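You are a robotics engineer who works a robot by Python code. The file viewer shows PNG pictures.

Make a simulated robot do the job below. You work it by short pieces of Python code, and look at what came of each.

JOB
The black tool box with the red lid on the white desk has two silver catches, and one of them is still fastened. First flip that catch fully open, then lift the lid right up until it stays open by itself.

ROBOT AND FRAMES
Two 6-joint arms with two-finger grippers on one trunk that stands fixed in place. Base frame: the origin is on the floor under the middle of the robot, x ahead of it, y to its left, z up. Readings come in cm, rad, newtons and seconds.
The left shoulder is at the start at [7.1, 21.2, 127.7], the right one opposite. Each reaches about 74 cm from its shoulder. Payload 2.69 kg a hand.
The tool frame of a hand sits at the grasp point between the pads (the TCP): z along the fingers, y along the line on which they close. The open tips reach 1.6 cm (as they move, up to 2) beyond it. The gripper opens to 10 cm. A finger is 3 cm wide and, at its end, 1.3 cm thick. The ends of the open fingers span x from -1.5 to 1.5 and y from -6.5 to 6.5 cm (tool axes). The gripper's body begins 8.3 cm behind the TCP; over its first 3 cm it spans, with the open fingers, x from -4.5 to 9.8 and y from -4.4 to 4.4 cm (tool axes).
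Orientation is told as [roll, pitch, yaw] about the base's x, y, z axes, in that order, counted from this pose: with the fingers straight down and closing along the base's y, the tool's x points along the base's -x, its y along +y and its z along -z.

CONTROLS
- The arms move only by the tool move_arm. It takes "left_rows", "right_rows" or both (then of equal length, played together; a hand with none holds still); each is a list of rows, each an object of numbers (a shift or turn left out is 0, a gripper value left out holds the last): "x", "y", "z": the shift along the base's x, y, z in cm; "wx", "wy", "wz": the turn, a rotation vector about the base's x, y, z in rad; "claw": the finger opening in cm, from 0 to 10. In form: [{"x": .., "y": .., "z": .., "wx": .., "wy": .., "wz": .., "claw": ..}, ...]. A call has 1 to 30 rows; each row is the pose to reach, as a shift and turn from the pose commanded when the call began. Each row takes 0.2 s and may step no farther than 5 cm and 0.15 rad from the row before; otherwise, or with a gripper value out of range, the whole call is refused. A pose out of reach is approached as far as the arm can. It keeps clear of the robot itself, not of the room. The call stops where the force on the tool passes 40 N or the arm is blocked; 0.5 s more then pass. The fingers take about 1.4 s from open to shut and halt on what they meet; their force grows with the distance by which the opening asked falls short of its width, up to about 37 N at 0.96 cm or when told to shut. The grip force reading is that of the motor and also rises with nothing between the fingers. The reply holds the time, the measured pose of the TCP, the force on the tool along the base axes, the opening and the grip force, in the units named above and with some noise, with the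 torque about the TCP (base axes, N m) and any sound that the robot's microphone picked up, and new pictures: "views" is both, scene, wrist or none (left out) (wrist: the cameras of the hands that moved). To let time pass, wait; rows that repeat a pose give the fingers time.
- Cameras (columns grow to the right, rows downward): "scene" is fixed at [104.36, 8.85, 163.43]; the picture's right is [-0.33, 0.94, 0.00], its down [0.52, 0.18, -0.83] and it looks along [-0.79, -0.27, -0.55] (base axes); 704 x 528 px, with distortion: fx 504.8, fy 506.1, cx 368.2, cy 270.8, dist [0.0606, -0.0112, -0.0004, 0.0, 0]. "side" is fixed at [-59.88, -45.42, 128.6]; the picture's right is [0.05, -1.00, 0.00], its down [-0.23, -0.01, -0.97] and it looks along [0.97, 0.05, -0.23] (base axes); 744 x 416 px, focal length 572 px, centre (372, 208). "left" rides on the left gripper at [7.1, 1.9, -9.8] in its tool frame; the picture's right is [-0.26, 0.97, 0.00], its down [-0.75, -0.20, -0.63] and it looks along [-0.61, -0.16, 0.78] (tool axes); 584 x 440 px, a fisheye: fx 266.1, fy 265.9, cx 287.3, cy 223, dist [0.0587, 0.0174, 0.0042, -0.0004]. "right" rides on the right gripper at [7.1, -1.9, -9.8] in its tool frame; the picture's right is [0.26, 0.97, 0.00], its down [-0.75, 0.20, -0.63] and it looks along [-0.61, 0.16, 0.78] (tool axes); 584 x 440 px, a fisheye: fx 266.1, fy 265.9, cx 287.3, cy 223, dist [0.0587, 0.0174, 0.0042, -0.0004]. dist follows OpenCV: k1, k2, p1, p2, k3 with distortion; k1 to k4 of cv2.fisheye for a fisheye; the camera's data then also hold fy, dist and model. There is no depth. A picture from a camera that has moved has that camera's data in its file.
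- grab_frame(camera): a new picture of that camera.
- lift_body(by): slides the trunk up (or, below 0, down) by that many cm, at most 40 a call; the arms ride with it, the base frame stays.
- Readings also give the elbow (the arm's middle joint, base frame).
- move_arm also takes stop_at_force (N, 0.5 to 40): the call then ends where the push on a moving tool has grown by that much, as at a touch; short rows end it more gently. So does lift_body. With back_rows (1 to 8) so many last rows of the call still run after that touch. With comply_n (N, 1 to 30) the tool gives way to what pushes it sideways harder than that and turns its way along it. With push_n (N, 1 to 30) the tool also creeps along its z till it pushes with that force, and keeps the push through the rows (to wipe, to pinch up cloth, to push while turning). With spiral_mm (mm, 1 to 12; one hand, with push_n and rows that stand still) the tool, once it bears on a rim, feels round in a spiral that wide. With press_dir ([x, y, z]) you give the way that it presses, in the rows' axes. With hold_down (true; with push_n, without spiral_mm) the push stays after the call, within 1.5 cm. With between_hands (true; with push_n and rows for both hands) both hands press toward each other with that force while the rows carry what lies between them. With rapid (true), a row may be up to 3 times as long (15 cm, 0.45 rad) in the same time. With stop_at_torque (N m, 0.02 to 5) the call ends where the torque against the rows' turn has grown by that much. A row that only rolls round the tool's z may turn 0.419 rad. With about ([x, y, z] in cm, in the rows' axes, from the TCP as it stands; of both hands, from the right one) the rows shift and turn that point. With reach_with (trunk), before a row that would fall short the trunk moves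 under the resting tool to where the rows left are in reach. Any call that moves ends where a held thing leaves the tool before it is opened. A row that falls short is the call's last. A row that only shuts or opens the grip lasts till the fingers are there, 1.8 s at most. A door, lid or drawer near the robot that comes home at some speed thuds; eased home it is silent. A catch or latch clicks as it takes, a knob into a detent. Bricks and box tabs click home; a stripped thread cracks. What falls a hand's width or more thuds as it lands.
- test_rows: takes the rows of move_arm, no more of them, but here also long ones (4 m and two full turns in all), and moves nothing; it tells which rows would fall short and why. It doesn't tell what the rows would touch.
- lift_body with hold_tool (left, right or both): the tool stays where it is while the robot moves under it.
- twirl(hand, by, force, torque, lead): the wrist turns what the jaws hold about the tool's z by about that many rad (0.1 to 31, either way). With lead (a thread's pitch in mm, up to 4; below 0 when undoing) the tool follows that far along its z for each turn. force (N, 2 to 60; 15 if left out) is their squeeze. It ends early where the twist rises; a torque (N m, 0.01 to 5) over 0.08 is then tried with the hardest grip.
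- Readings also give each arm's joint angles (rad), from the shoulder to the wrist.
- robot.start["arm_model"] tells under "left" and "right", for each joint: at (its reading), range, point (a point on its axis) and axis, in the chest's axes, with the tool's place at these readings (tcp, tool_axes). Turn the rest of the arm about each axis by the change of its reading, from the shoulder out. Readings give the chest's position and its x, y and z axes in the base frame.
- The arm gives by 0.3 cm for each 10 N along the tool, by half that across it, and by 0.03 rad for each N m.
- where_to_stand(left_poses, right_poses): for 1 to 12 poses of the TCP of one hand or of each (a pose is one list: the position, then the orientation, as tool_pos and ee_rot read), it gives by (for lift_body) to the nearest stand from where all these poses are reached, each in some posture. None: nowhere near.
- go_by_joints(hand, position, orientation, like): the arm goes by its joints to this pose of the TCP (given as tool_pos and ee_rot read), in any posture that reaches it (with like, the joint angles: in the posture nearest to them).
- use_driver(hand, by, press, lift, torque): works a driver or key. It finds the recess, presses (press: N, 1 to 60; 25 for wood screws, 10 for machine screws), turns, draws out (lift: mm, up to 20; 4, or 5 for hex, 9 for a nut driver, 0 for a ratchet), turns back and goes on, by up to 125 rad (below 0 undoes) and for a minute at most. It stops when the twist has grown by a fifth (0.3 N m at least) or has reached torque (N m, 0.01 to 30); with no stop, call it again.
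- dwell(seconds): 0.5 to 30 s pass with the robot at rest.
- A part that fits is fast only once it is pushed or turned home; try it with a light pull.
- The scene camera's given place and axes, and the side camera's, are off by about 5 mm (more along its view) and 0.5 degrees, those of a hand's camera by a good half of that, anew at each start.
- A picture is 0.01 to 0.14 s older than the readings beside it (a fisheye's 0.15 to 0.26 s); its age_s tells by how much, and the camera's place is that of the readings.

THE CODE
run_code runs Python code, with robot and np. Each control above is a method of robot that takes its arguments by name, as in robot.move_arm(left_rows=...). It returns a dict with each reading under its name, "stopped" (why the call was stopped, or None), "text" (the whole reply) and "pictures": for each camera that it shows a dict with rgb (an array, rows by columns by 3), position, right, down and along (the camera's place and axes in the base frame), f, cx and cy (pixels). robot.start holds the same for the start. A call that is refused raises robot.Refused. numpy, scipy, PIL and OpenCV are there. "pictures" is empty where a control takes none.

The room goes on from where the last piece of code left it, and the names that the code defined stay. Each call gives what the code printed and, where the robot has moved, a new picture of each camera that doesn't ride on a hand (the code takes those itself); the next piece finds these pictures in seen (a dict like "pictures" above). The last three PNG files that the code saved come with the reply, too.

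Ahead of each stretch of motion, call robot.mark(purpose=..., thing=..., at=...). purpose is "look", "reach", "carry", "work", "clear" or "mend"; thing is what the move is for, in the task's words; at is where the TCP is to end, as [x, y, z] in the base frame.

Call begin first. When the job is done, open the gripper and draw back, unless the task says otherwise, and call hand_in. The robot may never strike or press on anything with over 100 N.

Request:
begin()

```text
The code runs in /workdir/runs/start0.
t: 0.0
left_tool_pos: [27.11, 28.75, 118.83]
left_ee_rot: [-0.001, 0.001, 0.0]
left_ft_force: [0.4, 0.5, 0.7]
left_ft_torque: [-0.01, 0.04, 0.02]
left_grip_width: 10.03
left_grasp_force: 0.1
left_joint angles: [0.038, 2.278, 0.0, 2.224, -0.955, 1.197, -2.613]
left_elbow: [9.31, 43.15, 146.4]
right_tool_pos: [18.25, -26.51, 127.41]
right_ee_rot: [-0.001, 0.0, 0.001]
right_ft_force: [0.6, -0.1, -0.3]
right_ft_torque: [-0.02, -0.01, -0.02]
right_grip_width: 9.99
right_grasp_force: 0.1
right_joint angles: [0.747, 2.009, 0.0, 2.337, -0.73, 1.77, -2.222]
right_elbow: [7.73, -46.84, 141.34]
trunk travel left (down, up): [-83.5, 10.5]
chest position: [-0.02, 0.0, 127.66]
chest axes: [[1.0, -0.0004, -0.0001], [0.0004, 1.0, 0.0], [0.0001, 0.0, 1.0]]
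at 0 s; pictures: scene, side
```

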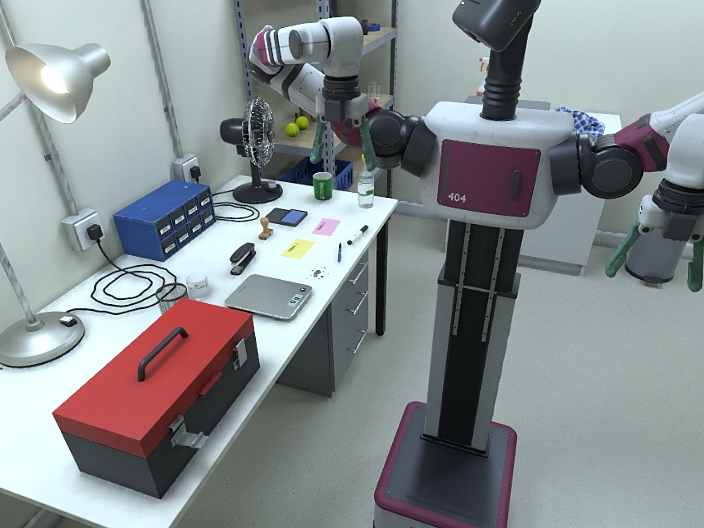

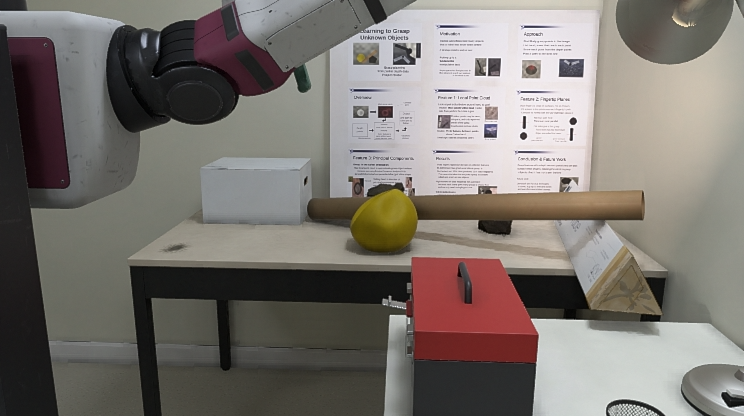

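```python
from PIL import Image
import cv2, json
S=robot.start
print(S.keys())
print(S['arm_model'])
P=S['pictures']
for k,v in P.items(): print(k,{a:b for a,b in v.items() if a!='rgb'})
def crop(p,box,s,name):
    im=Image.fromarray(p['rgb'] if isinstance(p,dict) else p).crop(box)
    im=im.resize((im.width*s,im.height*s),Image.BICUBIC); im.save(name)
crop(P['scene'],(30,280,290,510),4,'a.png')
crop(P['side'],(360,240,560,416),5,'b.png')
r=robot.grab_frame(camera='right')
print(r['text'])
Image.fromarray(r['pictures']['right']['rgb']).resize((1168,880)).save('c.png')
```

```text
dict_keys(['stopped', 'text', 't', 'left_tool_pos', 'left_ee_rot', 'left_ft_force', 'left_ft_torque', 'left_grip_width', 'left_grasp_force', 'left_joint angles', 'left_elbow', 'right_tool_pos', 'right_ee_rot', 'right_ft_force', 'right_ft_torque', 'right_grip_width', 'right_grasp_force', 'right_joint angles', 'right_elbow', 'trunk travel left (down, up)', 'chest position', 'chest axes', 'pictures', 'arm_model'])
{'left': {'at': [0.03822, 2.278, 0.0, 2.22285, -0.95452, 1.19695, -2.61223], 'range': [[-1.15192, 2.96706], [-0.40143, 2.56563], [0.0, 0.0], [0.03491, 2.51327], [-2.86234, 2.86234], [-2.00713, 2.00713], [-3.00197, 3.00197]], 'point': [[6.99, 14.8, 0.01], [7.07, 21.23, 0.01], [6.93, 27.79, 5.61], [9.38, 43.06, 18.79], [17.07, 41.17, 17.52], [27.05, 28.73, 11.68], [27.05, 28.73, 6.18]], 'axis': [[0.0, -0.9553, -0.2955], [0.9993, -0.0113, 0.0365], [0.0, 0.0, 0.0], [0.0351, 0.6495, -0.7596], [-0.8034, 0.4704, 0.3651], [0.5053, 0.8629, 0.0003], [-0.0002, -0.0002, 1.0]], 'slides': [False, False, False, False, False, False, False], 'tcp': [27.05, 28.73, -8.82], 'tool_axes': [[-1.0, 0.0004, -0.0002], [0.0004, 1.0, 0.0002], [0.0002, 0.0002, -1.0]]}, 'right': {'at': [0.74735, 2.00957, 0.0, 2.3363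, -0.7292, 1.76976, -2.22215], 'range': [[-1.15192, 2.96706], [-0.40143, 2.56563], [0.0, 0.0], [0.03491, 2.51327], [-2.86234, 2.86234], [-2.00713, 2.00713], [-3.00197, 3.00197]], 'point': [[6.99, -14.8, 0.01], [8.28, -21.07, 0.49], [7.47, -28.98, 3.85], [7.6, -46.88, 13.48], [13.28, -42.44, 16.99], [18.26, -26.51, 20.16], [18.27, -26.51, 14.66]], 'axis': [[0.0, -0.9553, 0.2955], [-0.7335, -0.2009, -0.6493], [0.0, 0.0, 0.0], [-0.6732, 0.3468, 0.6531], [0.594, 0.7797, 0.1982], [-0.7955, 0.606, 0.0001], [0.0002, 0.0005, -1.0]], 'slides': [False, False, False, False, False, False, False], 'tcp': [18.27, -26.5, -0.34], 'tool_axes': [[-1.0, -0.0004, -0.0002], [-0.0004, 1.0, 0.0005], [0.0002, 0.0005, -1.0]]}}
scene {'position': array([104.36,   8.85, 163.43]), 'right': array([-0.3272,  0.9449,  0.    ]), 'down': array([ 0.5223,  0.1809, -0.8334]), 'along': array([-0.7875, -0.2727, -0.5527]), 'f': 504.8, 'cx': 368.2, 'cy': 270.8, 'fy': 506.1, 'dist': array([ 0.0606, -0.0112, -0.0004,  0.    ,  0.    ]), 'model': 'radial', 'age_s': 0.038}
right {'position': array([ 11.29, -28.46, 137.24]), 'right': array([-2.578e-01,  9.662e-01, -1.000e-04]), 'down': array([0.7504, 0.2003, 0.63  ]), 'along': array([ 0.6087,  0.1623, -0.7767]), 'f': 266.1, 'cx': 287.3, 'cy': 223.0, 'fy': 265.9, 'dist': array([ 0.0587,  0.0174,  0.0042, -0.0004]), 'model': 'fisheye', 'age_s': 0.187}
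left {'position': array([ 20.02,  30.61, 128.88]), 'right': array([0.2594, 0.9658, 0.0026]), 'down': array([ 0.7502, -0.2032,  0.6293]), 'along': array([ 0.6083, -0.1612, -0.7771]), 'f': 266.1, 'cx': 287.3, 'cy': 223.0, 'fy': 265.9, 'dist': array([ 0.0587,  0.0174,  0.0042, -0.0004]), 'model': 'fisheye', 'age_s': 0.2}
side {'position': array([-59.88, -45.42, 128.6 ]), 'right': array([ 0.0504, -0.9987,  0.    ]), 'down': array([-0.2304, -0.0116, -0.973 ]), 'along': array([ 0.9718,  0.049 , -0.2307]), 'f': 571.5, 'cx': 372.0, 'cy': 208.0, 'age_s': 0.022}
taken
at 0 s; pictures: a.png, b.png, c.png
```

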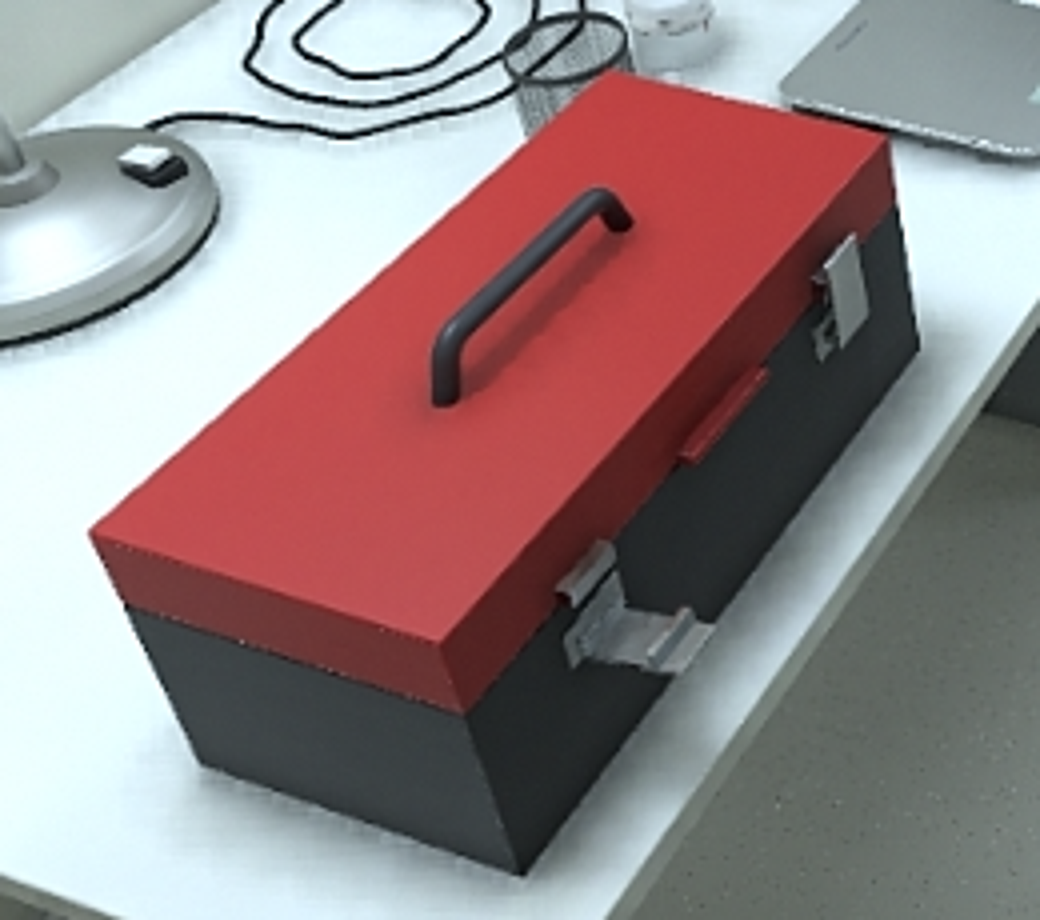

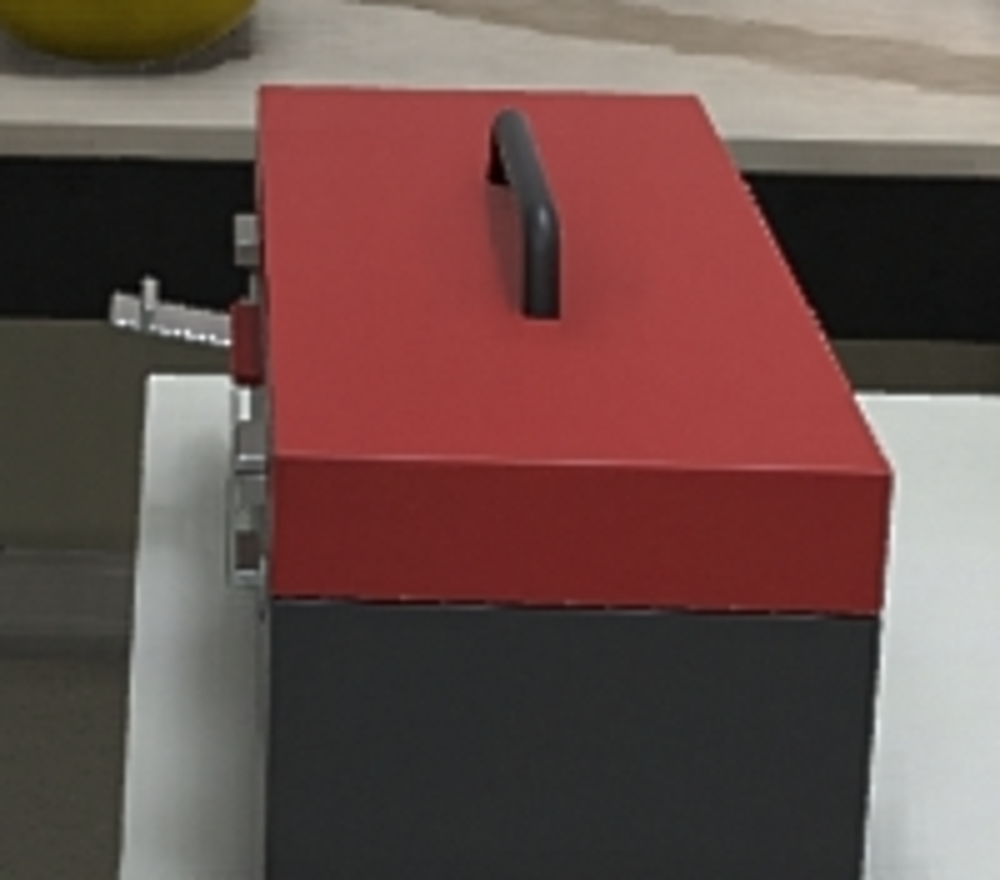

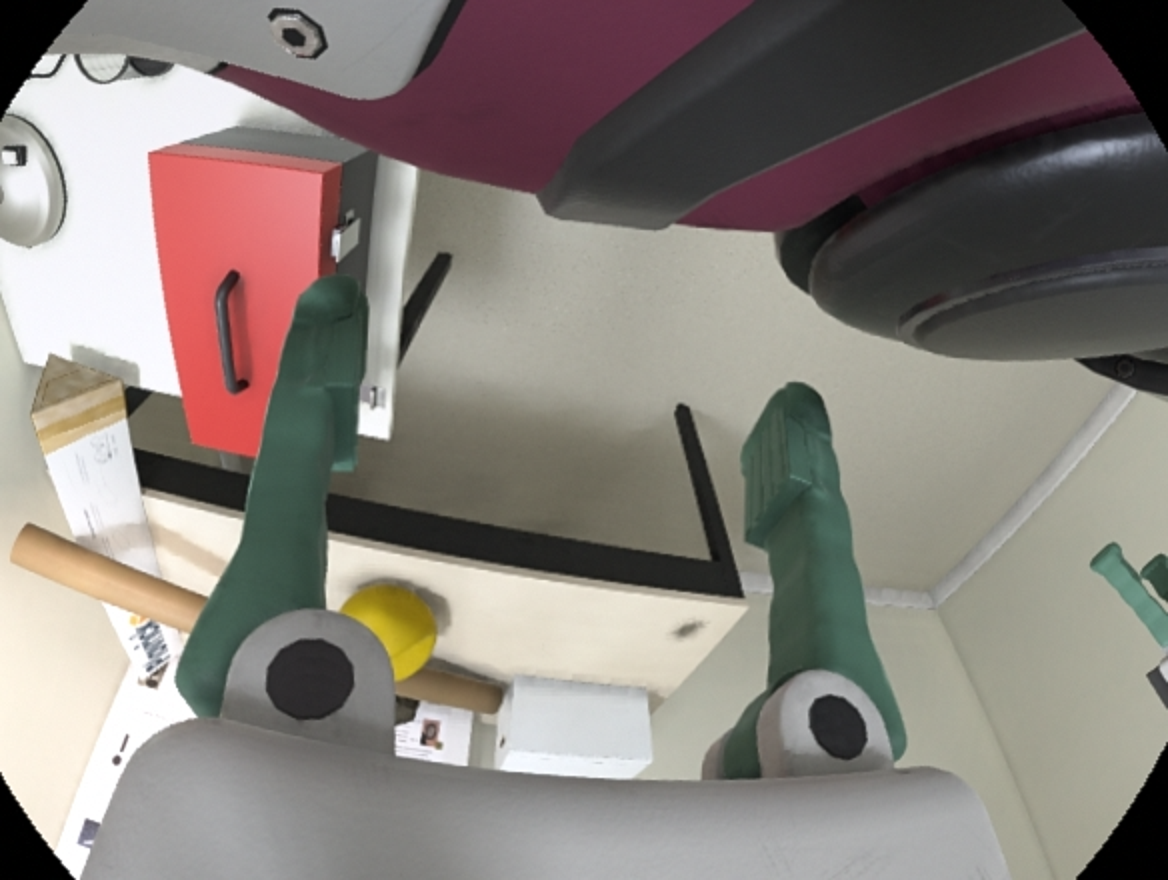

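```python
def ray(p,u,v):
    K=np.array([[p['f'],0,p['cx']],[0,p.get('fy',p['f']),p['cy']],[0,0,1.]])
    pt=np.array([[[u,v]]],float)
    if p.get('model')=='fisheye': xy=cv2.fisheye.undistortPoints(pt,K,np.array(p['dist'],float))[0,0]
    elif 'dist' in p: xy=cv2.undistortPoints(pt,K,np.array(p['dist'],float))[0,0]
    else: xy=np.array([(u-p['cx'])/p['f'],(v-p['cy'])/p['f']])
    d=np.array(p['right'])*xy[0]+np.array(p['down'])*xy[1]+np.array(p['along'])
    return np.array(p['position'],float),d/np.linalg.norm(d)
def proj(p,X):
    X=np.atleast_2d(np.array(X,float))
    R=np.array([p['right'],p['down'],p['along']]); C=(X-p['position'])@R.T
    K=np.array([[p['f'],0,p['cx']],[0,p.get('fy',p['f']),p['cy']],[0,0,1.]])
    if p.get('model')=='fisheye': uv=cv2.fisheye.projectPoints(C[None],np.zeros(3),np.zeros(3),K,np.array(p['dist'],float))[0][0]
    else: uv=cv2.projectPoints(C,np.zeros(3),np.zeros(3),K,np.array(p.get('dist',np.zeros(5)),float))[0][:,0]
    return uv
def tri(obs):
    A=np.zeros((3,3));b=np.zeros(3);rs=[]
    for p,u,v in obs:
        o,d=ray(p,u,v);M=np.eye(3)-np.outer(d,d);A+=M;b+=M@o;rs.append((o,d))
    X=np.linalg.solve(A,b)
    return X.round(2),[round(float(np.linalg.norm(np.cross(X-o,d))),2) for o,d in rs]
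def onplane(p,u,v,ax,val):
    o,d=ray(p,u,v);return o+d*(val-o[ax])/d[ax]
sc=P['scene'];sd=P['side'];rc=r['pictures']['right']
a=lambda x,y:(sc,30+x/4-.5+.125,280+y/4-.5+.125)
b=lambda x,y:(sd,360+x/5-.4,240+y/5-.4)
c=lambda x,y:(rc,x/2-.25,y/2-.25)
print('top near front',tri([a(888,133),b(272,455),c(325,170)]))
print('top near back',tri([a(611,70),b(892,470),c(149,153)]))
print('top far front',tri([a(440,643),b(260,87)]))
print('top far back',tri([a(90,531),b(697,95),c(194,443)]))
print('seam near front',tri([a(896,200),b(272,597),c(341,164)]))
print('handle near foot',tri([a(620,225),b(542,315),c(234,275)]))
print('handle far foot',tri([a(445,400),b(502,180),c(241,386)]))
print('bottom near front',tri([a(921,347),c(377,153)]))
print('open catch tip',tri([a(695,650),b(112,305)]))
crop(sc,(222,328,262,380),18,'a.png')
crop(sd,(378,275,428,370),10,'b.png')
crop(rc,(150,90,200,145),16,'c.png')
```

```text
top near front (array([ 23.89, -48.22,  88.85]), [0.16, 0.37, 0.4])
top near back (array([ 24.07, -67.5 ,  88.92]), [0.18, 0.29, 0.47])
top far front (array([ 61.92, -48.24,  88.65]), [0.15, 0.15])
top far back (array([ 61.75, -67.75,  88.79]), [0.05, 0.41, 0.42])
seam near front (array([ 24.18, -48.39,  83.88]), [0.18, 0.45, 0.6])
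handle near foot (array([ 36.02, -58.07,  88.88]), [0.12, 0.4, 0.49])
handle far foot (array([ 50.01, -58.18,  89.  ]), [0.23, 0.59, 0.81])
bottom near front (array([ 24.78, -48.43,  72.32]), [0.63, 0.63])
open catch tip (array([ 54.27, -41.98,  81.31]), [0.2, 0.2])
at 0 s; pictures: a.png, b.png, c.png
```

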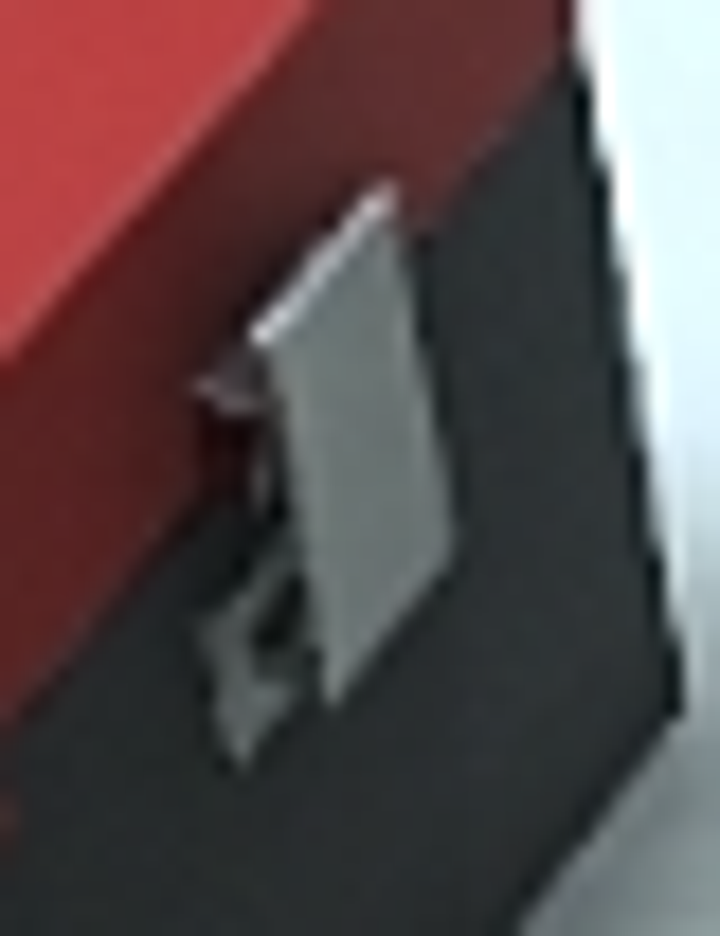

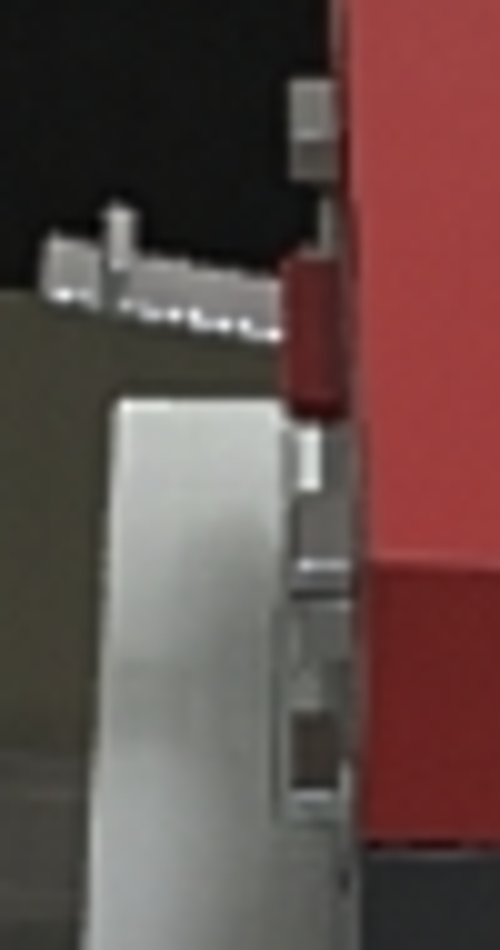

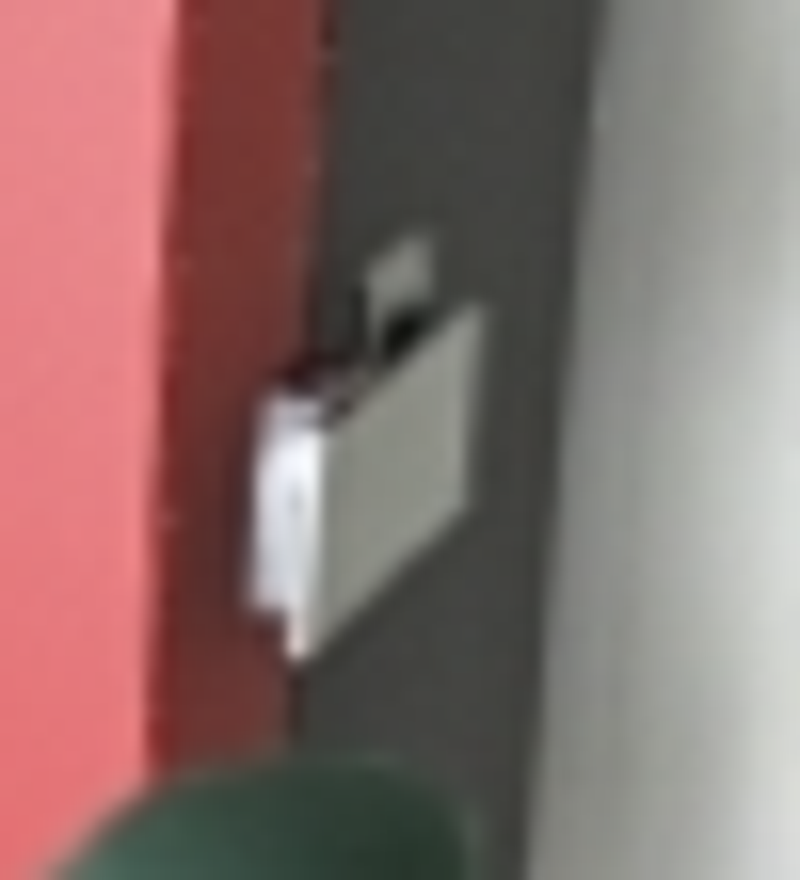

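```python
def mk(p,x0,y0,s): return lambda x,y:(p,x0+(x+.5)/s-.5,y0+(y+.5)/s-.5)
a2=mk(sc,222,328,18); b2=mk(sd,378,275,10); c2=mk(rc,150,90,16)
print('top outer far',tri([a2(265,345),c2(305,660)]))
print('top outer near',tri([a2(398,190),c2(325,432),b2(298,490)]))
print('bot outer far',tri([a2(333,705),c2(466,508)]))
print('bot outer near',tri([a2(456,545),c2(484,303),b2(278,820)]))
for n,q in dict(tipnear=b2(45,300),hooktop=b2(118,240),hookbase=b2(115,305),root=b2(280,338)).items(): print(n,onplane(*q,0,52.6))
for n,q in dict(k1=b2(290,138),k2=b2(290,180),k3=b2(338,180)).items(): print(n,onplane(*q,0,52.6))
print('lip',tri([a(768,372),b2(285,400)]),tri([a(697,460),b2(280,255)]))
crop(sc,(162,405,217,460),18,'a.png')
crop(sc,(125,315,235,410),9,'b.png')
Image.fromarray(sc['rgb']).crop((0,0,400,528)).resize((800,1056),Image.BICUBIC).save('c.png')
```

```text
top outer far (array([ 33.51, -47.28,  86.69]), [0.36, 0.36])
top outer near (array([ 30.49, -47.04,  86.89]), [0.31, 0.4, 0.17])
bot outer far (array([ 33.49, -47.3 ,  80.54]), [0.37, 0.37])
bot outer near (array([ 30.52, -46.99,  80.81]), [0.23, 0.54, 0.35])
tipnear [ 52.6        -41.86913093  81.00908848]
hooktop [ 52.6        -43.39776394  82.39116524]
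hookbase [ 52.6        -43.34479684  80.92777115]
root [ 52.6        -46.82442435  80.25774345]
k1 [ 52.6        -46.97238985  84.73973914]
k2 [ 52.6        -46.98537657  83.80584457]
k3 [ 52.6        -47.98711822  83.8259912 ]
lip (array([ 39.81, -46.85,  84.56]), [0.09, 0.09]) (array([ 46.44, -46.76,  84.7 ]), [0.04, 0.04])
at 0 s; pictures: a.png, b.png, c.png
```

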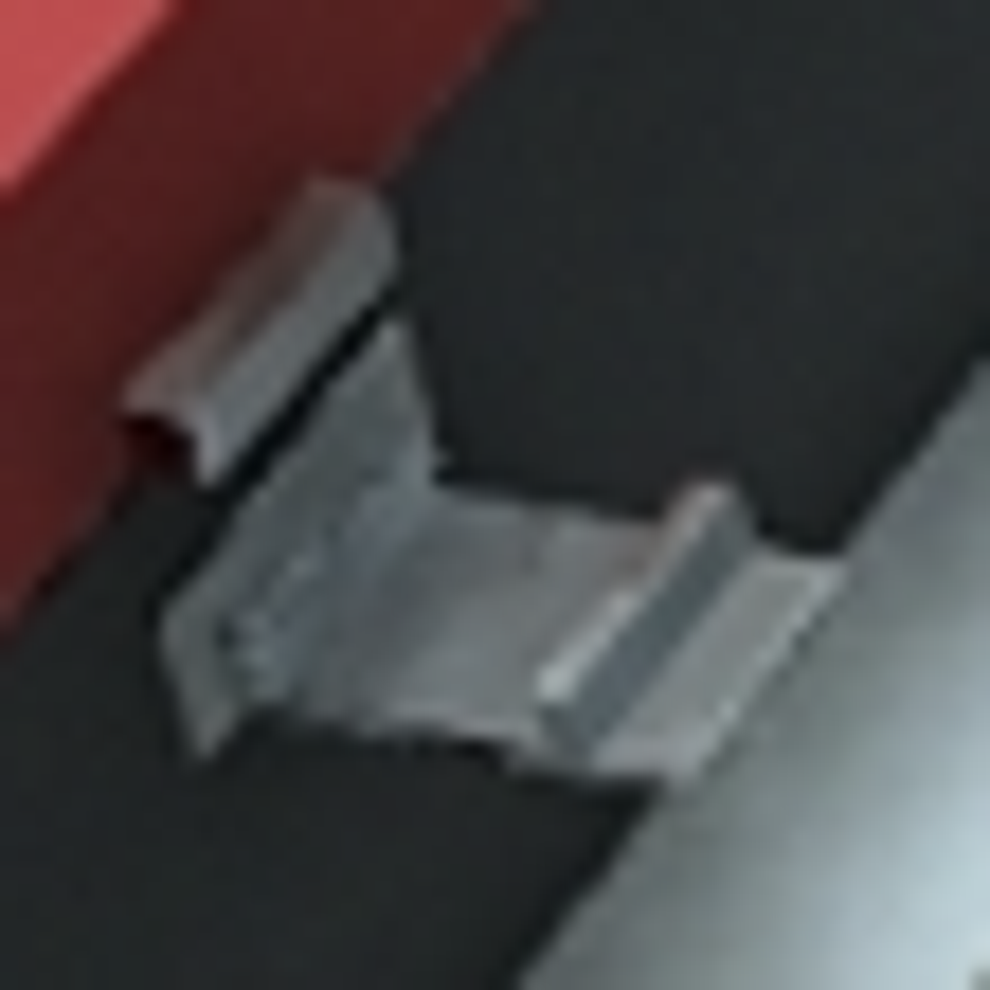

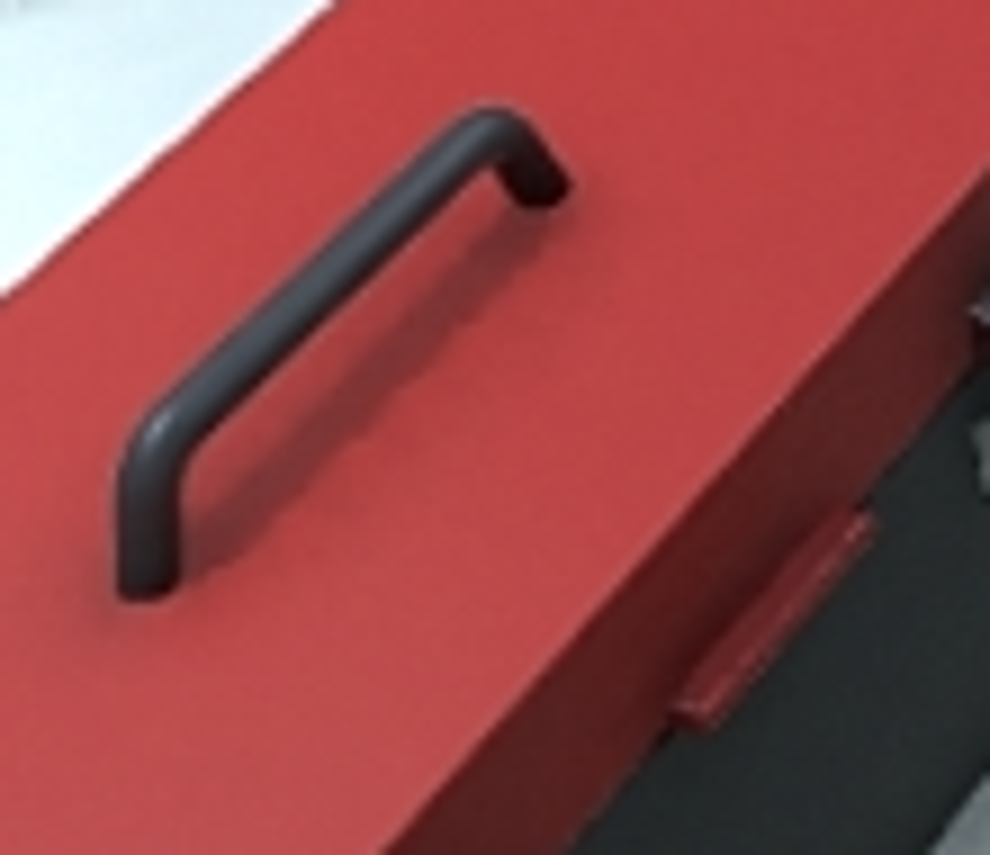

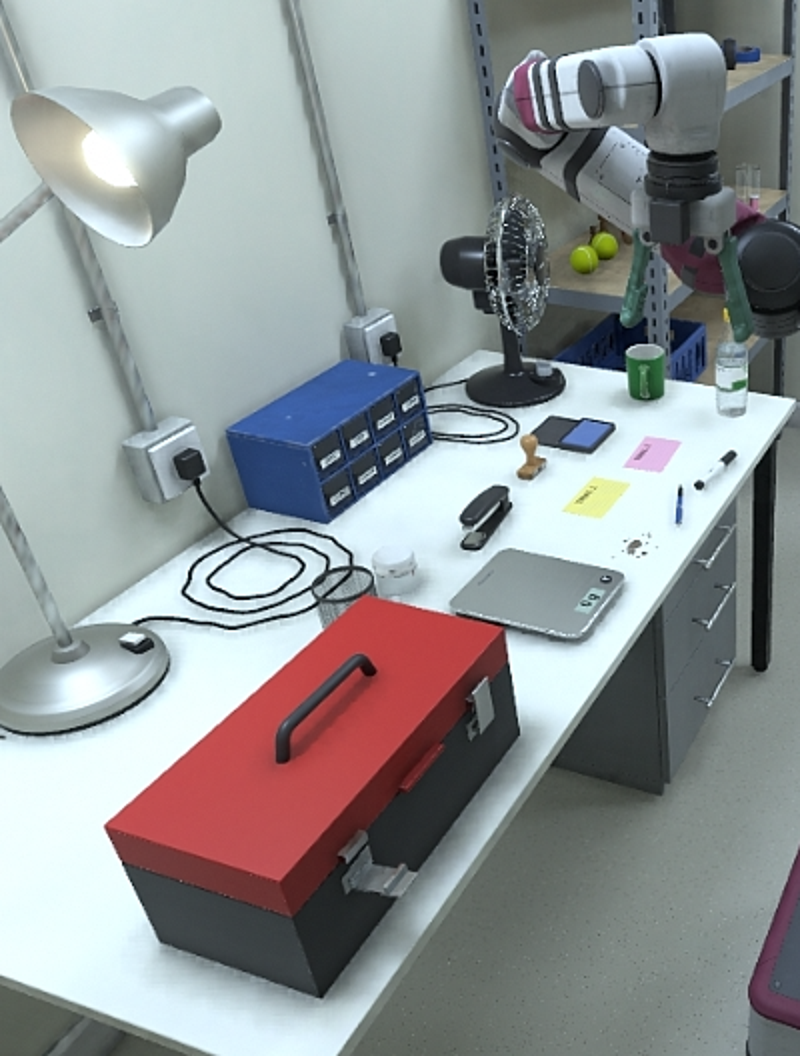

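```python
from scipy.spatial.transform import Rotation as Rot, Slerp
from scipy.optimize import least_squares
AM=S['arm_model']['right']
R0=np.diag([-1.,1,-1])
def Rof(e): return Rot.from_euler('xyz',e).as_matrix()@R0
def eof(R): return Rot.from_matrix(R@R0.T).as_euler('xyz')
def fk(q):
    R=np.eye(3);t=np.zeros(3);pts=[]
    for i in range(7):
        p=np.array(AM['point'][i]);ax=np.array(AM['axis'][i])
        pts.append(R@p+t)
        if i==2: continue
        Ri=Rot.from_rotvec(ax/np.linalg.norm(ax)*(q[i]-AM['at'][i])).as_matrix()
        t=t+R@(p-Ri@p);R=R@Ri
    return R@np.array(AM['tcp'])+t,R@np.array(AM['tool_axes']).T,pts
idx=[0,1,3,4,5,6];lo=np.array(AM['range'])[idx,0];hi=np.array(AM['range'])[idx,1]
def ik(p,R,h,q0):
    def full(x): q=np.zeros(7);q[idx]=x;return q
    def f(x):
        t,Rr,_=fk(full(x));return np.r_[t+[0,0,h]-p,20*Rot.from_matrix(Rr@R.T).as_rotvec()]
    s=least_squares(f,np.clip(np.array(q0)[idx],lo+1e-4,hi-1e-4),bounds=(lo,hi))
    return full(s.x),np.linalg.norm(s.fun)
def Rh(pitch,roll=0,yaw=0):
    p=np.radians(pitch)
    z=np.array([0,-np.cos(p),-np.sin(p)]);x=np.array([0,-np.sin(p),np.cos(p)]);y=np.cross(z,x)
    R=np.c_[x,y,z]
    return R@Rot.from_euler('x',yaw,degrees=True).as_matrix()@Rot.from_euler('z',roll,degrees=True).as_matrix()
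print(Rh(0,90,15).round(2),Rh(0,-90).round(2))
def interp(p0,Ra,p1,Rb,n):
    sl=Slerp([0,1],Rot.from_matrix([Ra,Rb]))
    return [(np.array(p0)+(np.array(p1)-np.array(p0))*k/n,sl(k/n).as_matrix()) for k in range(1,n+1)]
def lidpt(th,u,v,x=42):
    t=np.radians(th);r=19.4+u
    return np.array([x,-67.7+r*np.cos(t)-v*np.sin(t),83.9+r*np.sin(t)+v*np.cos(t)])
for h in (127.7,120,112,105):
  for roll in (90,-90):
    keys=[(np.array([18.25,-26.5,h-.3]),R0),([32,-46,92],Rh(60)),([32,-46.5,87],Rh(60)),([32,-41.5,81.5],Rh(0)),([42,-43,84],Rh(0,roll)),(lidpt(0,2,0),Rh(0,roll)),(lidpt(35,2,0),Rh(15,roll)),(lidpt(70,1,0),Rh(30,roll)),(lidpt(105,1,0),Rh(45,roll))]
    q=np.array(AM['at']);print('h',h,'roll',roll)
    for k0,k1 in zip(keys[:-1],keys[1:]):
        em=0
        for p,R in interp(*k0,*k1,8):
            q,e=ik(p,R,h,q);em=max(em,e)
        print(np.round(p,1),q[idx].round(2),round(em,2),(fk(q)[2][3]+[0,0,h]).round(0))
```

```text
[[-0.97 -0.    0.26]
 [-0.26 -0.   -0.97]
 [ 0.   -1.    0.  ]] [[ 1. -0.  0.]
 [ 0.  0. -1.]
 [ 0.  1.  0.]]
h 127.7 roll 90
[ 32. -46.  92.] [-1.13  2.57  1.97 -2.53  0.3  -3.  ] 9.76 [ 23. -40. 140.]
[ 32.  -46.5  87. ] [-1.15  2.57  1.95 -2.53  0.26 -3.  ] 12.93 [ 23. -41. 140.]
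[ 32.  -41.5  81.5] [-1.15  2.57  2.19 -2.7   0.8  -3.  ] 29.83 [ 23. -41. 140.]
[ 42. -43.  84.] [-1.15  2.57  1.6  -1.41  0.28 -2.74] 30.32 [ 23. -41. 140.]
[ 42.  -46.3  83.9] [-1.15  2.57  1.58 -1.53  0.32 -2.63] 30.14 [ 23. -41. 140.]
[ 42.  -50.2  96.2] [-1.01  2.57  1.64 -1.77  0.52 -2.42] 27.9 [ 22. -40. 142.]
[ 42.  -60.7 103.1] [-1.15  2.57  1.29 -1.44  0.48 -2.8 ] 17.01 [ 23. -41. 140.]
[ 42.  -73.  103.6] [-1.15  2.42  1.15 -1.38  0.42 -3.  ] 9.28 [ 20. -43. 139.]
h 127.7 roll -90
[ 32. -46.  92.] [-1.13  2.57  1.97 -2.53  0.3  -3.  ] 9.76 [ 23. -40. 140.]
[ 32.  -46.5  87. ] [-1.15  2.57  1.95 -2.53  0.26 -3.  ] 12.93 [ 23. -41. 140.]
[ 32.  -41.5  81.5] [-1.15  2.57  2.19 -2.7   0.8  -3.  ] 29.83 [ 23. -41. 140.]
[ 42. -43.  84.] [-1.15  2.57  2.12 -2.86  0.58 -3.  ] 42.51 [ 23. -41. 140.]
[ 42.  -46.3  83.9] [-1.15  2.57  2.09 -2.86  0.58 -3.  ] 42.45 [ 23. -41. 140.]
[ 42.  -50.2  96.2] [-1.15  2.57  2.04 -2.86  0.66 -3.  ] 41.13 [ 23. -41. 140.]
[ 42.  -60.7 103.1] [-1.15  2.57  1.74 -2.86  0.42 -3.  ] 35.46 [ 23. -41. 140.]
[ 42.  -73.  103.6] [-1.15  2.57  1.41 -2.86  0.05 -3.  ] 33.15 [ 23. -41. 140.]
h 120 roll 90
[ 32. -46.  92.] [-0.98  2.57  2.13 -2.48  0.53 -3.  ] 7.05 [ 22. -40. 135.]
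[ 32.  -46.5  87. ] [-1.1   2.57  2.01 -2.52  0.37 -3.  ] 8.31 [ 23. -40. 133.]
[ 32.  -41.5  81.5] [-1.09  2.57  2.28 -2.69  0.99 -3.  ] 25.42 [ 23. -40. 133.]
[ 42. -43.  84.] [-0.89  2.57  2.01 -2.29  0.72 -1.93] 26.5 [ 22. -39. 136.]
[ 42.  -46.3  83.9] [-0.95  2.57  1.97 -2.38  0.73 -1.87] 26.36 [ 22. -40. 135.]
[ 42.  -50.2  96.2] [-0.8   2.57  1.83 -2.02  0.78 -2.23] 24.0 [ 21. -39. 137.]
[ 42.  -60.7 103.1] [-0.95  2.57  1.37 -1.6   0.7  -2.72] 13.52 [ 22. -40. 135.]
[ 42.  -73.  103.6] [-1.15  2.48  1.04 -1.35  0.53 -3.  ] 5.9 [ 21. -42. 132.]
h 120 roll -90
[ 32. -46.  92.] [-0.98  2.57  2.13 -2.48  0.53 -3.  ] 7.05 [ 22. -40. 135.]
[ 32.  -46.5  87. ] [-1.1   2.57  2.01 -2.52  0.37 -3.  ] 8.31 [ 23. -40. 133.]
[ 32.  -41.5  81.5] [-1.09  2.57  2.28 -2.69  0.99 -3.  ] 25.42 [ 23. -40. 133.]
[ 42. -43.  84.] [-1.15  2.57  2.18 -2.86  0.76 -3.  ] 40.5 [ 23. -41. 132.]
[ 42.  -46.3  83.9] [-1.15  2.57  2.14 -2.86  0.75 -3.  ] 40.42 [ 23. -41. 132.]
[ 42.  -50.2  96.2] [-1.13  2.57  2.16 -2.86  0.96 -3.  ] 39.21 [ 23. -40. 133.]
[ 42.  -60.7 103.1] [-1.15  2.57  1.72 -2.86  0.54 -3.  ] 35.35 [ 23. -41. 132.]
[ 42.  -73.  103.6] [-1.15  2.57  1.06 -2.86 -0.42 -3.  ] 33.55 [ 23. -41. 132.]
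h 112 roll 90
[ 32. -46.  92.] [-0.78  2.57  2.3  -2.38  0.79 -3.  ] 10.87 [ 21. -39. 130.]
[ 32.  -46.5  87. ] [-0.92  2.57  2.18 -2.45  0.63 -3.  ] 7.75 [ 22. -39. 128.]
[ 32.  -41.5  81.5] [-0.97  2.57  2.39 -2.62  1.19 -3.  ] 21.53 [ 22. -40. 127.]
[ 42. -43.  84.] [-0.75  2.57  2.11 -2.31  0.92 -1.97] 22.58 [ 20. -39. 130.]
[ 42.  -46.3  83.9] [-0.82  2.57  2.05 -2.36  0.92 -1.94] 22.42 [ 21. -39. 129.]
[ 42.  -50.2  96.2] [-0.62  2.57  1.89 -2.    0.98 -2.31] 20.04 [ 19. -38. 132.]
[ 42.  -60.7 103.1] [-0.76  2.57  1.37 -1.61  0.9  -2.83] 10.48 [ 20. -39. 130.]
[ 42.  -73.  103.6] [-1.07  2.51  0.98 -1.39  0.67 -3.  ] 6.01 [ 22. -41. 125.]
h 112 roll -90
[ 32. -46.  92.] [-0.78  2.57  2.3  -2.38  0.79 -3.  ] 10.87 [ 21. -39. 130.]
[ 32.  -46.5  87. ] [-0.92  2.57  2.18 -2.45  0.63 -3.  ] 7.75 [ 22. -39. 128.]
[ 32.  -41.5  81.5] [-0.97  2.57  2.39 -2.62  1.19 -3.  ] 21.53 [ 22. -40. 127.]
[ 42. -43.  84.] [-1.1   2.57  2.33 -2.86  1.04 -3.  ] 39.46 [ 23. -40. 125.]
[ 42.  -46.3  83.9] [-1.15  2.57  2.25 -2.86  1.04 -3.  ] 39.37 [ 23. -41. 124.]
[ 42.  -50.2  96.2] [-1.11  2.57  2.34 -2.86  1.35 -3.  ] 38.33 [ 23. -40. 125.]
[ 42.  -60.7 103.1] [-1.15  2.57  1.89 -2.86  1.   -3.  ] 36.15 [ 23. -41. 124.]
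[ 42.  -73.  103.6] [-1.15  2.55  0.53 -2.86 -1.13 -3.  ] 33.18 [ 23. -41. 124.]
h 105 roll 90
[ 32. -46.  92.] [-0.58  2.57  2.44 -2.28  1.   -3.  ] 15.38 [ 18. -38. 125.]
[ 32.  -46.5  87. ] [-0.74  2.57  2.33 -2.36  0.86 -3.  ] 10.3 [ 20. -39. 123.]
[ 32.  -41.5  81.5] [-0.86  2.57  2.49 -2.55  1.38 -3.  ] 18.74 [ 21. -39. 122.]
[ 42. -43.  84.] [-0.61  2.57  2.16 -2.25  1.06 -2.07] 19.6 [ 19. -38. 125.]
[ 42.  -46.3  83.9] [-0.68  2.57  2.1  -2.3   1.07 -2.05] 19.42 [ 19. -38. 124.]
[ 42.  -50.2  96.2] [-0.46  2.57  1.9  -1.95  1.12 -2.44] 17.04 [ 17. -38. 126.]
[ 42.  -60.7 103.1] [-0.61  2.57  1.31 -1.56  1.04 -3.  ] 8.45 [ 19. -38. 125.]
[ 42.  -73.  103.6] [-0.83  2.46  1.02 -1.54  0.8  -3.  ] 7.53 [ 19. -41. 121.]
h 105 roll -90
[ 32. -46.  92.] [-0.58  2.57  2.44 -2.28  1.   -3.  ] 15.38 [ 18. -38. 125.]
[ 32.  -46.5  87. ] [-0.74  2.57  2.33 -2.36  0.86 -3.  ] 10.3 [ 20. -39. 123.]
[ 32.  -41.5  81.5] [-0.86  2.57  2.49 -2.55  1.38 -3.  ] 18.74 [ 21. -39. 122.]
[ 42. -43.  84.] [-1.09  2.57  2.47 -2.86  1.36 -3.  ] 39.23 [ 23. -40. 118.]
[ 42.  -46.3  83.9] [-1.15  2.57  2.39 -2.86  1.37 -3.  ] 39.15 [ 23. -41. 117.]
[ 42.  -50.2  96.2] [-1.15  2.57  2.51 -2.86  1.75 -3.  ] 38.26 [ 23. -41. 117.]
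[ 42.  -60.7 103.1] [-1.15  2.57  2.01 -2.86  1.36 -3.  ] 38.04 [ 23. -41. 117.]
[ 42.  -73.  103.6] [-1.15  2.54  0.21 -2.86 -1.46 -3.  ] 37.93 [ 23. -41. 117.]
at 0 s; pictures: none, as the robot has not moved
```

```python
AX=np.array(AM['axis'])[idx];AX/=np.linalg.norm(AX,axis=1)[:,None];PT=np.array(AM['point'])[idx]
def skew(a): return np.array([[0,-a[2],a[1]],[a[2],0,-a[0]],[-a[1],a[0],0]])
KK=[skew(x) for x in AX];K2=[k@k for k in KK];TCP=np.array(AM['tcp']);TA=np.array(AM['tool_axes']).T;I3=np.eye(3)
def fk6(q):
    R=I3;t=np.zeros(3);pts=np.zeros((6,3));axs=np.zeros((6,3))
    for i in range(6):
        pts[i]=R@PT[i]+t;axs[i]=R@AX[i]
        Ri=I3+np.sin(q[i])*KK[i]+(1-np.cos(q[i]))*K2[i]
        t=t+R@(PT[i]-Ri@PT[i]);R=R@Ri
    return R@TCP+t,R@TA,pts,axs
def ik6(p,R,h,q0,it=40,lim=True):
    q=np.array(q0,float);p=np.array(p,float)-[0,0,h]
    for k in range(it):
        t,Rr,pts,axs=fk6(q)
        e=np.r_[p-t,20*cv2.Rodrigues(R@Rr.T)[0][:,0]];n=np.linalg.norm(e)
        if n<.02:break
        J=np.r_[np.cross(axs,t-pts).T,20*axs.T]
        dq=np.linalg.solve(J.T@J+(0.3+.2*n)*np.eye(6),J.T@e)
        m=np.abs(dq).max()
        q=q+dq*min(1,.6/m)
        if lim:q=np.clip(q,lo,hi)
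    return q,n
rng=np.random.default_rng(0)
def allik(p,R,h,n=25):
    out=[]
    for k in range(n):
        q,e=ik6(p,R,h,rng.uniform(lo,hi),lim=False)
        if e<.1:
            q=(q+np.pi)%(2*np.pi)-np.pi
            if (q>=lo).all() and (q<=hi).all() and not any(np.abs(q-o).max()<.05 for o in out): out.append(q)
    return out
import time;t0=time.time()
for h in (120,105,92):
  for nm,p,R in [('c60',[32,-46.5,87],Rh(60)),('c60f',[32,-46.5,87],Rh(60,180)),('c90f',[32,-46.5,87],Rh(90,180)),('c20',[32,-46.5,87],Rh(20)),('e0',[32,-41.5,81.5],Rh(0)),('l0+',lidpt(0,2,0),Rh(0,90)),('l0-',lidpt(0,2,0),Rh(0,-90)),('l105+',lidpt(105,1,0),Rh(35,90)),('l105-',lidpt(105,1,0),Rh(35,-90))]:
    print(h,nm)
    for q in allik(p,R,h): print('    ',q.round(2),(fk6(q)[2][2]+[0,0,h]).round(0))
print(time.time()-t0)
```

```text
120 c60
120 c60f
120 c90f
120 c20
120 e0
120 l0+
120 l0-
120 l105+
120 l105-
105 c60
     [ 2.78  0.54  2.36  1.38  0.2  -2.57] [ 11. -47.  98.]
105 c60f
     [2.78 0.54 2.36 1.38 0.2  0.57] [ 11. -47.  98.]
105 c90f
105 c20
     [ 2.68  1.13  2.06  0.03  0.22 -2.93] [ 12. -36.  85.]
105 e0
     [ 2.55  1.65  2.33 -0.77 -0.15 -2.68] [  8. -22.  80.]
105 l0+
105 l0-
105 l105+
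105 l105-
92 c60
92 c60f
92 c90f
92 c20
92 e0
92 l0+
92 l0-
92 l105+
92 l105-
1.1774885654449463
at 0 s; pictures: none, as the robot has not moved
```

```python
QA=np.array(AM['at'])[idx]
def fk6(q):
    q=q-QA
    R=I3;t=np.zeros(3);pts=np.zeros((6,3));axs=np.zeros((6,3))
    for i in range(6):
        pts[i]=R@PT[i]+t;axs[i]=R@AX[i]
        Ri=I3+np.sin(q[i])*KK[i]+(1-np.cos(q[i]))*K2[i]
        t=t+R@(PT[i]-Ri@PT[i]);R=R@Ri
    return R@TCP+t,R@TA,pts,axs
for h in (127,115,103,92):
  for nm,p,R in [('c60',[32,-46.5,87],Rh(60)),('c60f',[32,-46.5,87],Rh(60,180)),('c90f',[32,-46.5,87],Rh(90,180)),('c20',[32,-46.5,87],Rh(20)),('e0',[32,-41.5,81.5],Rh(0)),('l0+',lidpt(0,2,0),Rh(0,90)),('l0-',lidpt(0,2,0),Rh(0,-90)),('l105+',lidpt(105,1,0),Rh(35,90)),('l105-',lidpt(105,1,0),Rh(35,-90))]:
    print(h,nm)
    for q in allik(p,R,h,50): print('    ',q.round(2),(fk6(q)[2][2]+[0,0,h]).round(0))
```

```text
127 c60
     [-0.04  0.82  1.76 -2.85  1.72  1.64] [  9. -42. 107.]
     [-0.04  0.39  1.8  -0.14 -1.76 -1.59] [  9. -32. 100.]
127 c60f
     [-0.04  0.82  1.76 -2.85  1.72 -1.51] [  9. -42. 107.]
     [-0.04  0.39  1.8  -0.14 -1.76  1.55] [  9. -32. 100.]
127 c90f
     [-0.08  0.83  1.81  0.83 -1.65  1.72] [  7. -42. 107.]
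     [-0.05  1.03  1.39 -2.1   1.43 -1.74] [  9. -46. 112.]
127 c20
     [-0.07  0.28  1.76  2.19  1.64  1.47] [  8. -29.  99.]
     [-0.03  0.1   1.3  -1.14 -1.44 -1.3 ] [  9. -24.  98.]
127 e0
     [0.15 0.02 1.   1.61 1.6  2.  ] [ 14. -22.  99.]
     [ 0.25  0.02  0.34 -1.5  -1.59 -0.57] [ 17. -21. 100.]
127 l0+
127 l0-
127 l105+
     [ 0.53  0.87  0.8  -0.15 -1.22 -0.23] [ 23. -42. 113.]
127 l105-
     [ 0.53  0.87  0.8  -0.15 -1.22  2.91] [ 23. -42. 113.]
115 c60
     [ 0.06  1.16  1.97 -2.45  1.94  1.81] [ 11. -48. 104.]
115 c60f
     [ 0.06  1.16  1.97 -2.45  1.94 -1.33] [ 11. -48. 104.]
115 c90f
     [-0.16  1.37  2.09  1.32 -1.54  2.03] [  7. -49. 109.]
     [-0.08  1.39  1.6  -1.75  1.5  -1.57] [  9. -50. 110.]
     [-1.09  2.34  1.63 -0.57  0.51 -2.02] [ 18. -44. 127.]
115 c20
     [-0.04  0.46  2.2   2.28  1.99  1.14] [  9. -34.  89.]
     [-0.01  0.15  1.79 -1.08 -1.67 -1.76] [  9. -26.  87.]
115 e0
     [-0.03 -0.01  1.28 -1.59 -1.56 -1.25] [  9. -21.  86.]
     [-0.08 -0.03  1.8   1.54  1.54  1.41] [  7. -20.  86.]
115 l0+
     [ 0.31  0.16  0.94 -1.4  -1.56  0.33] [ 19. -25.  89.]
     [0.26 0.21 1.48 1.77 1.63 2.98] [ 17. -27.  88.]
115 l0-
     [ 0.26  0.21  1.48  1.77  1.63 -0.16] [ 17. -27.  88.]
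     [ 0.31  0.16  0.94 -1.4  -1.56 -2.81] [ 19. -25.  89.]
115 l105+
     [ 0.63  1.04  1.01 -0.02 -1.49 -0.41] [ 23. -44. 106.]
115 l105-
     [ 0.63  1.04  1.01 -0.02 -1.49  2.74] [ 23. -44. 106.]
103 c60
     [-0.43  2.3   2.41  1.36 -1.17 -0.55] [ 14. -43. 120.]
     [-0.53  2.45  1.91 -1.46  0.98  2.09] [ 16. -41. 122.]
103 c60f
     [-0.53  2.45  1.91 -1.46  0.98 -1.05] [ 16. -41. 122.]
     [-0.43  2.3   2.41  1.36 -1.17  2.59] [ 14. -43. 120.]
103 c90f
103 c20
     [ 0.2   0.31  2.09 -1.04 -1.99 -2.18] [ 16. -30.  77.]
103 e0
     [-0.06 -0.04  2.27  1.55  1.53  0.93] [  8. -20.  74.]
     [-0.01 -0.01  1.77 -1.58 -1.57 -1.76] [  9. -21.  74.]
103 l0+
     [0.28 0.3  1.92 1.82 1.75 2.53] [ 18. -29.  77.]
     [ 0.32  0.22  1.42 -1.36 -1.63 -0.16] [ 19. -27.  77.]
103 l0-
     [ 0.28  0.3   1.92  1.82  1.75 -0.61] [ 18. -29.  77.]
     [ 0.32  0.22  1.42 -1.36 -1.63  2.98] [ 19. -27.  77.]
103 l105+
     [ 0.98  1.11  0.86 -0.1  -1.58 -0.65] [ 27. -44. 102.]
103 l105-
     [ 0.98  1.11  0.86 -0.1  -1.58  2.49] [ 27. -44. 102.]
92 c60
     [ 0.14  2.14  2.33  1.69 -1.64 -0.84] [  9. -45. 108.]
     [-0.04  2.27  1.83 -1.41  1.49  1.83] [ 10. -43. 110.]
92 c60f
     [ 0.14  2.14  2.33  1.69 -1.64  2.3 ] [  9. -45. 108.]
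     [-0.04  2.27  1.83 -1.41  1.49 -1.31] [ 10. -43. 110.]
92 c90f
92 c20
92 e0
     [ 0.2   0.07  2.06 -1.54 -1.65 -2.25] [ 16. -23.  64.]
92 l0+
     [ 0.48  0.32  1.66 -1.3  -1.73 -0.54] [ 24. -29.  69.]
     [0.44 0.46 2.14 1.87 1.91 2.17] [ 22. -33.  70.]
92 l0-
     [ 0.48  0.32  1.66 -1.3  -1.73  2.6 ] [ 24. -29.  69.]
     [ 0.44  0.46  2.14  1.88  1.91 -0.97] [ 22. -33.  70.]
92 l105+
     [1.63 1.28 0.43 2.75 1.46 2.08] [ 25. -42. 104.]
     [1.86 1.25 0.12 2.55 1.29 2.14] [ 24. -41. 108.]
92 l105-
     [ 1.63  1.28  0.43  2.75  1.46 -1.06] [ 25. -42. 104.]
     [ 1.86  1.25  0.12  2.55  1.29 -1.  ] [ 24. -41. 108.]
at 0 s; pictures: none, as the robot has not moved
```

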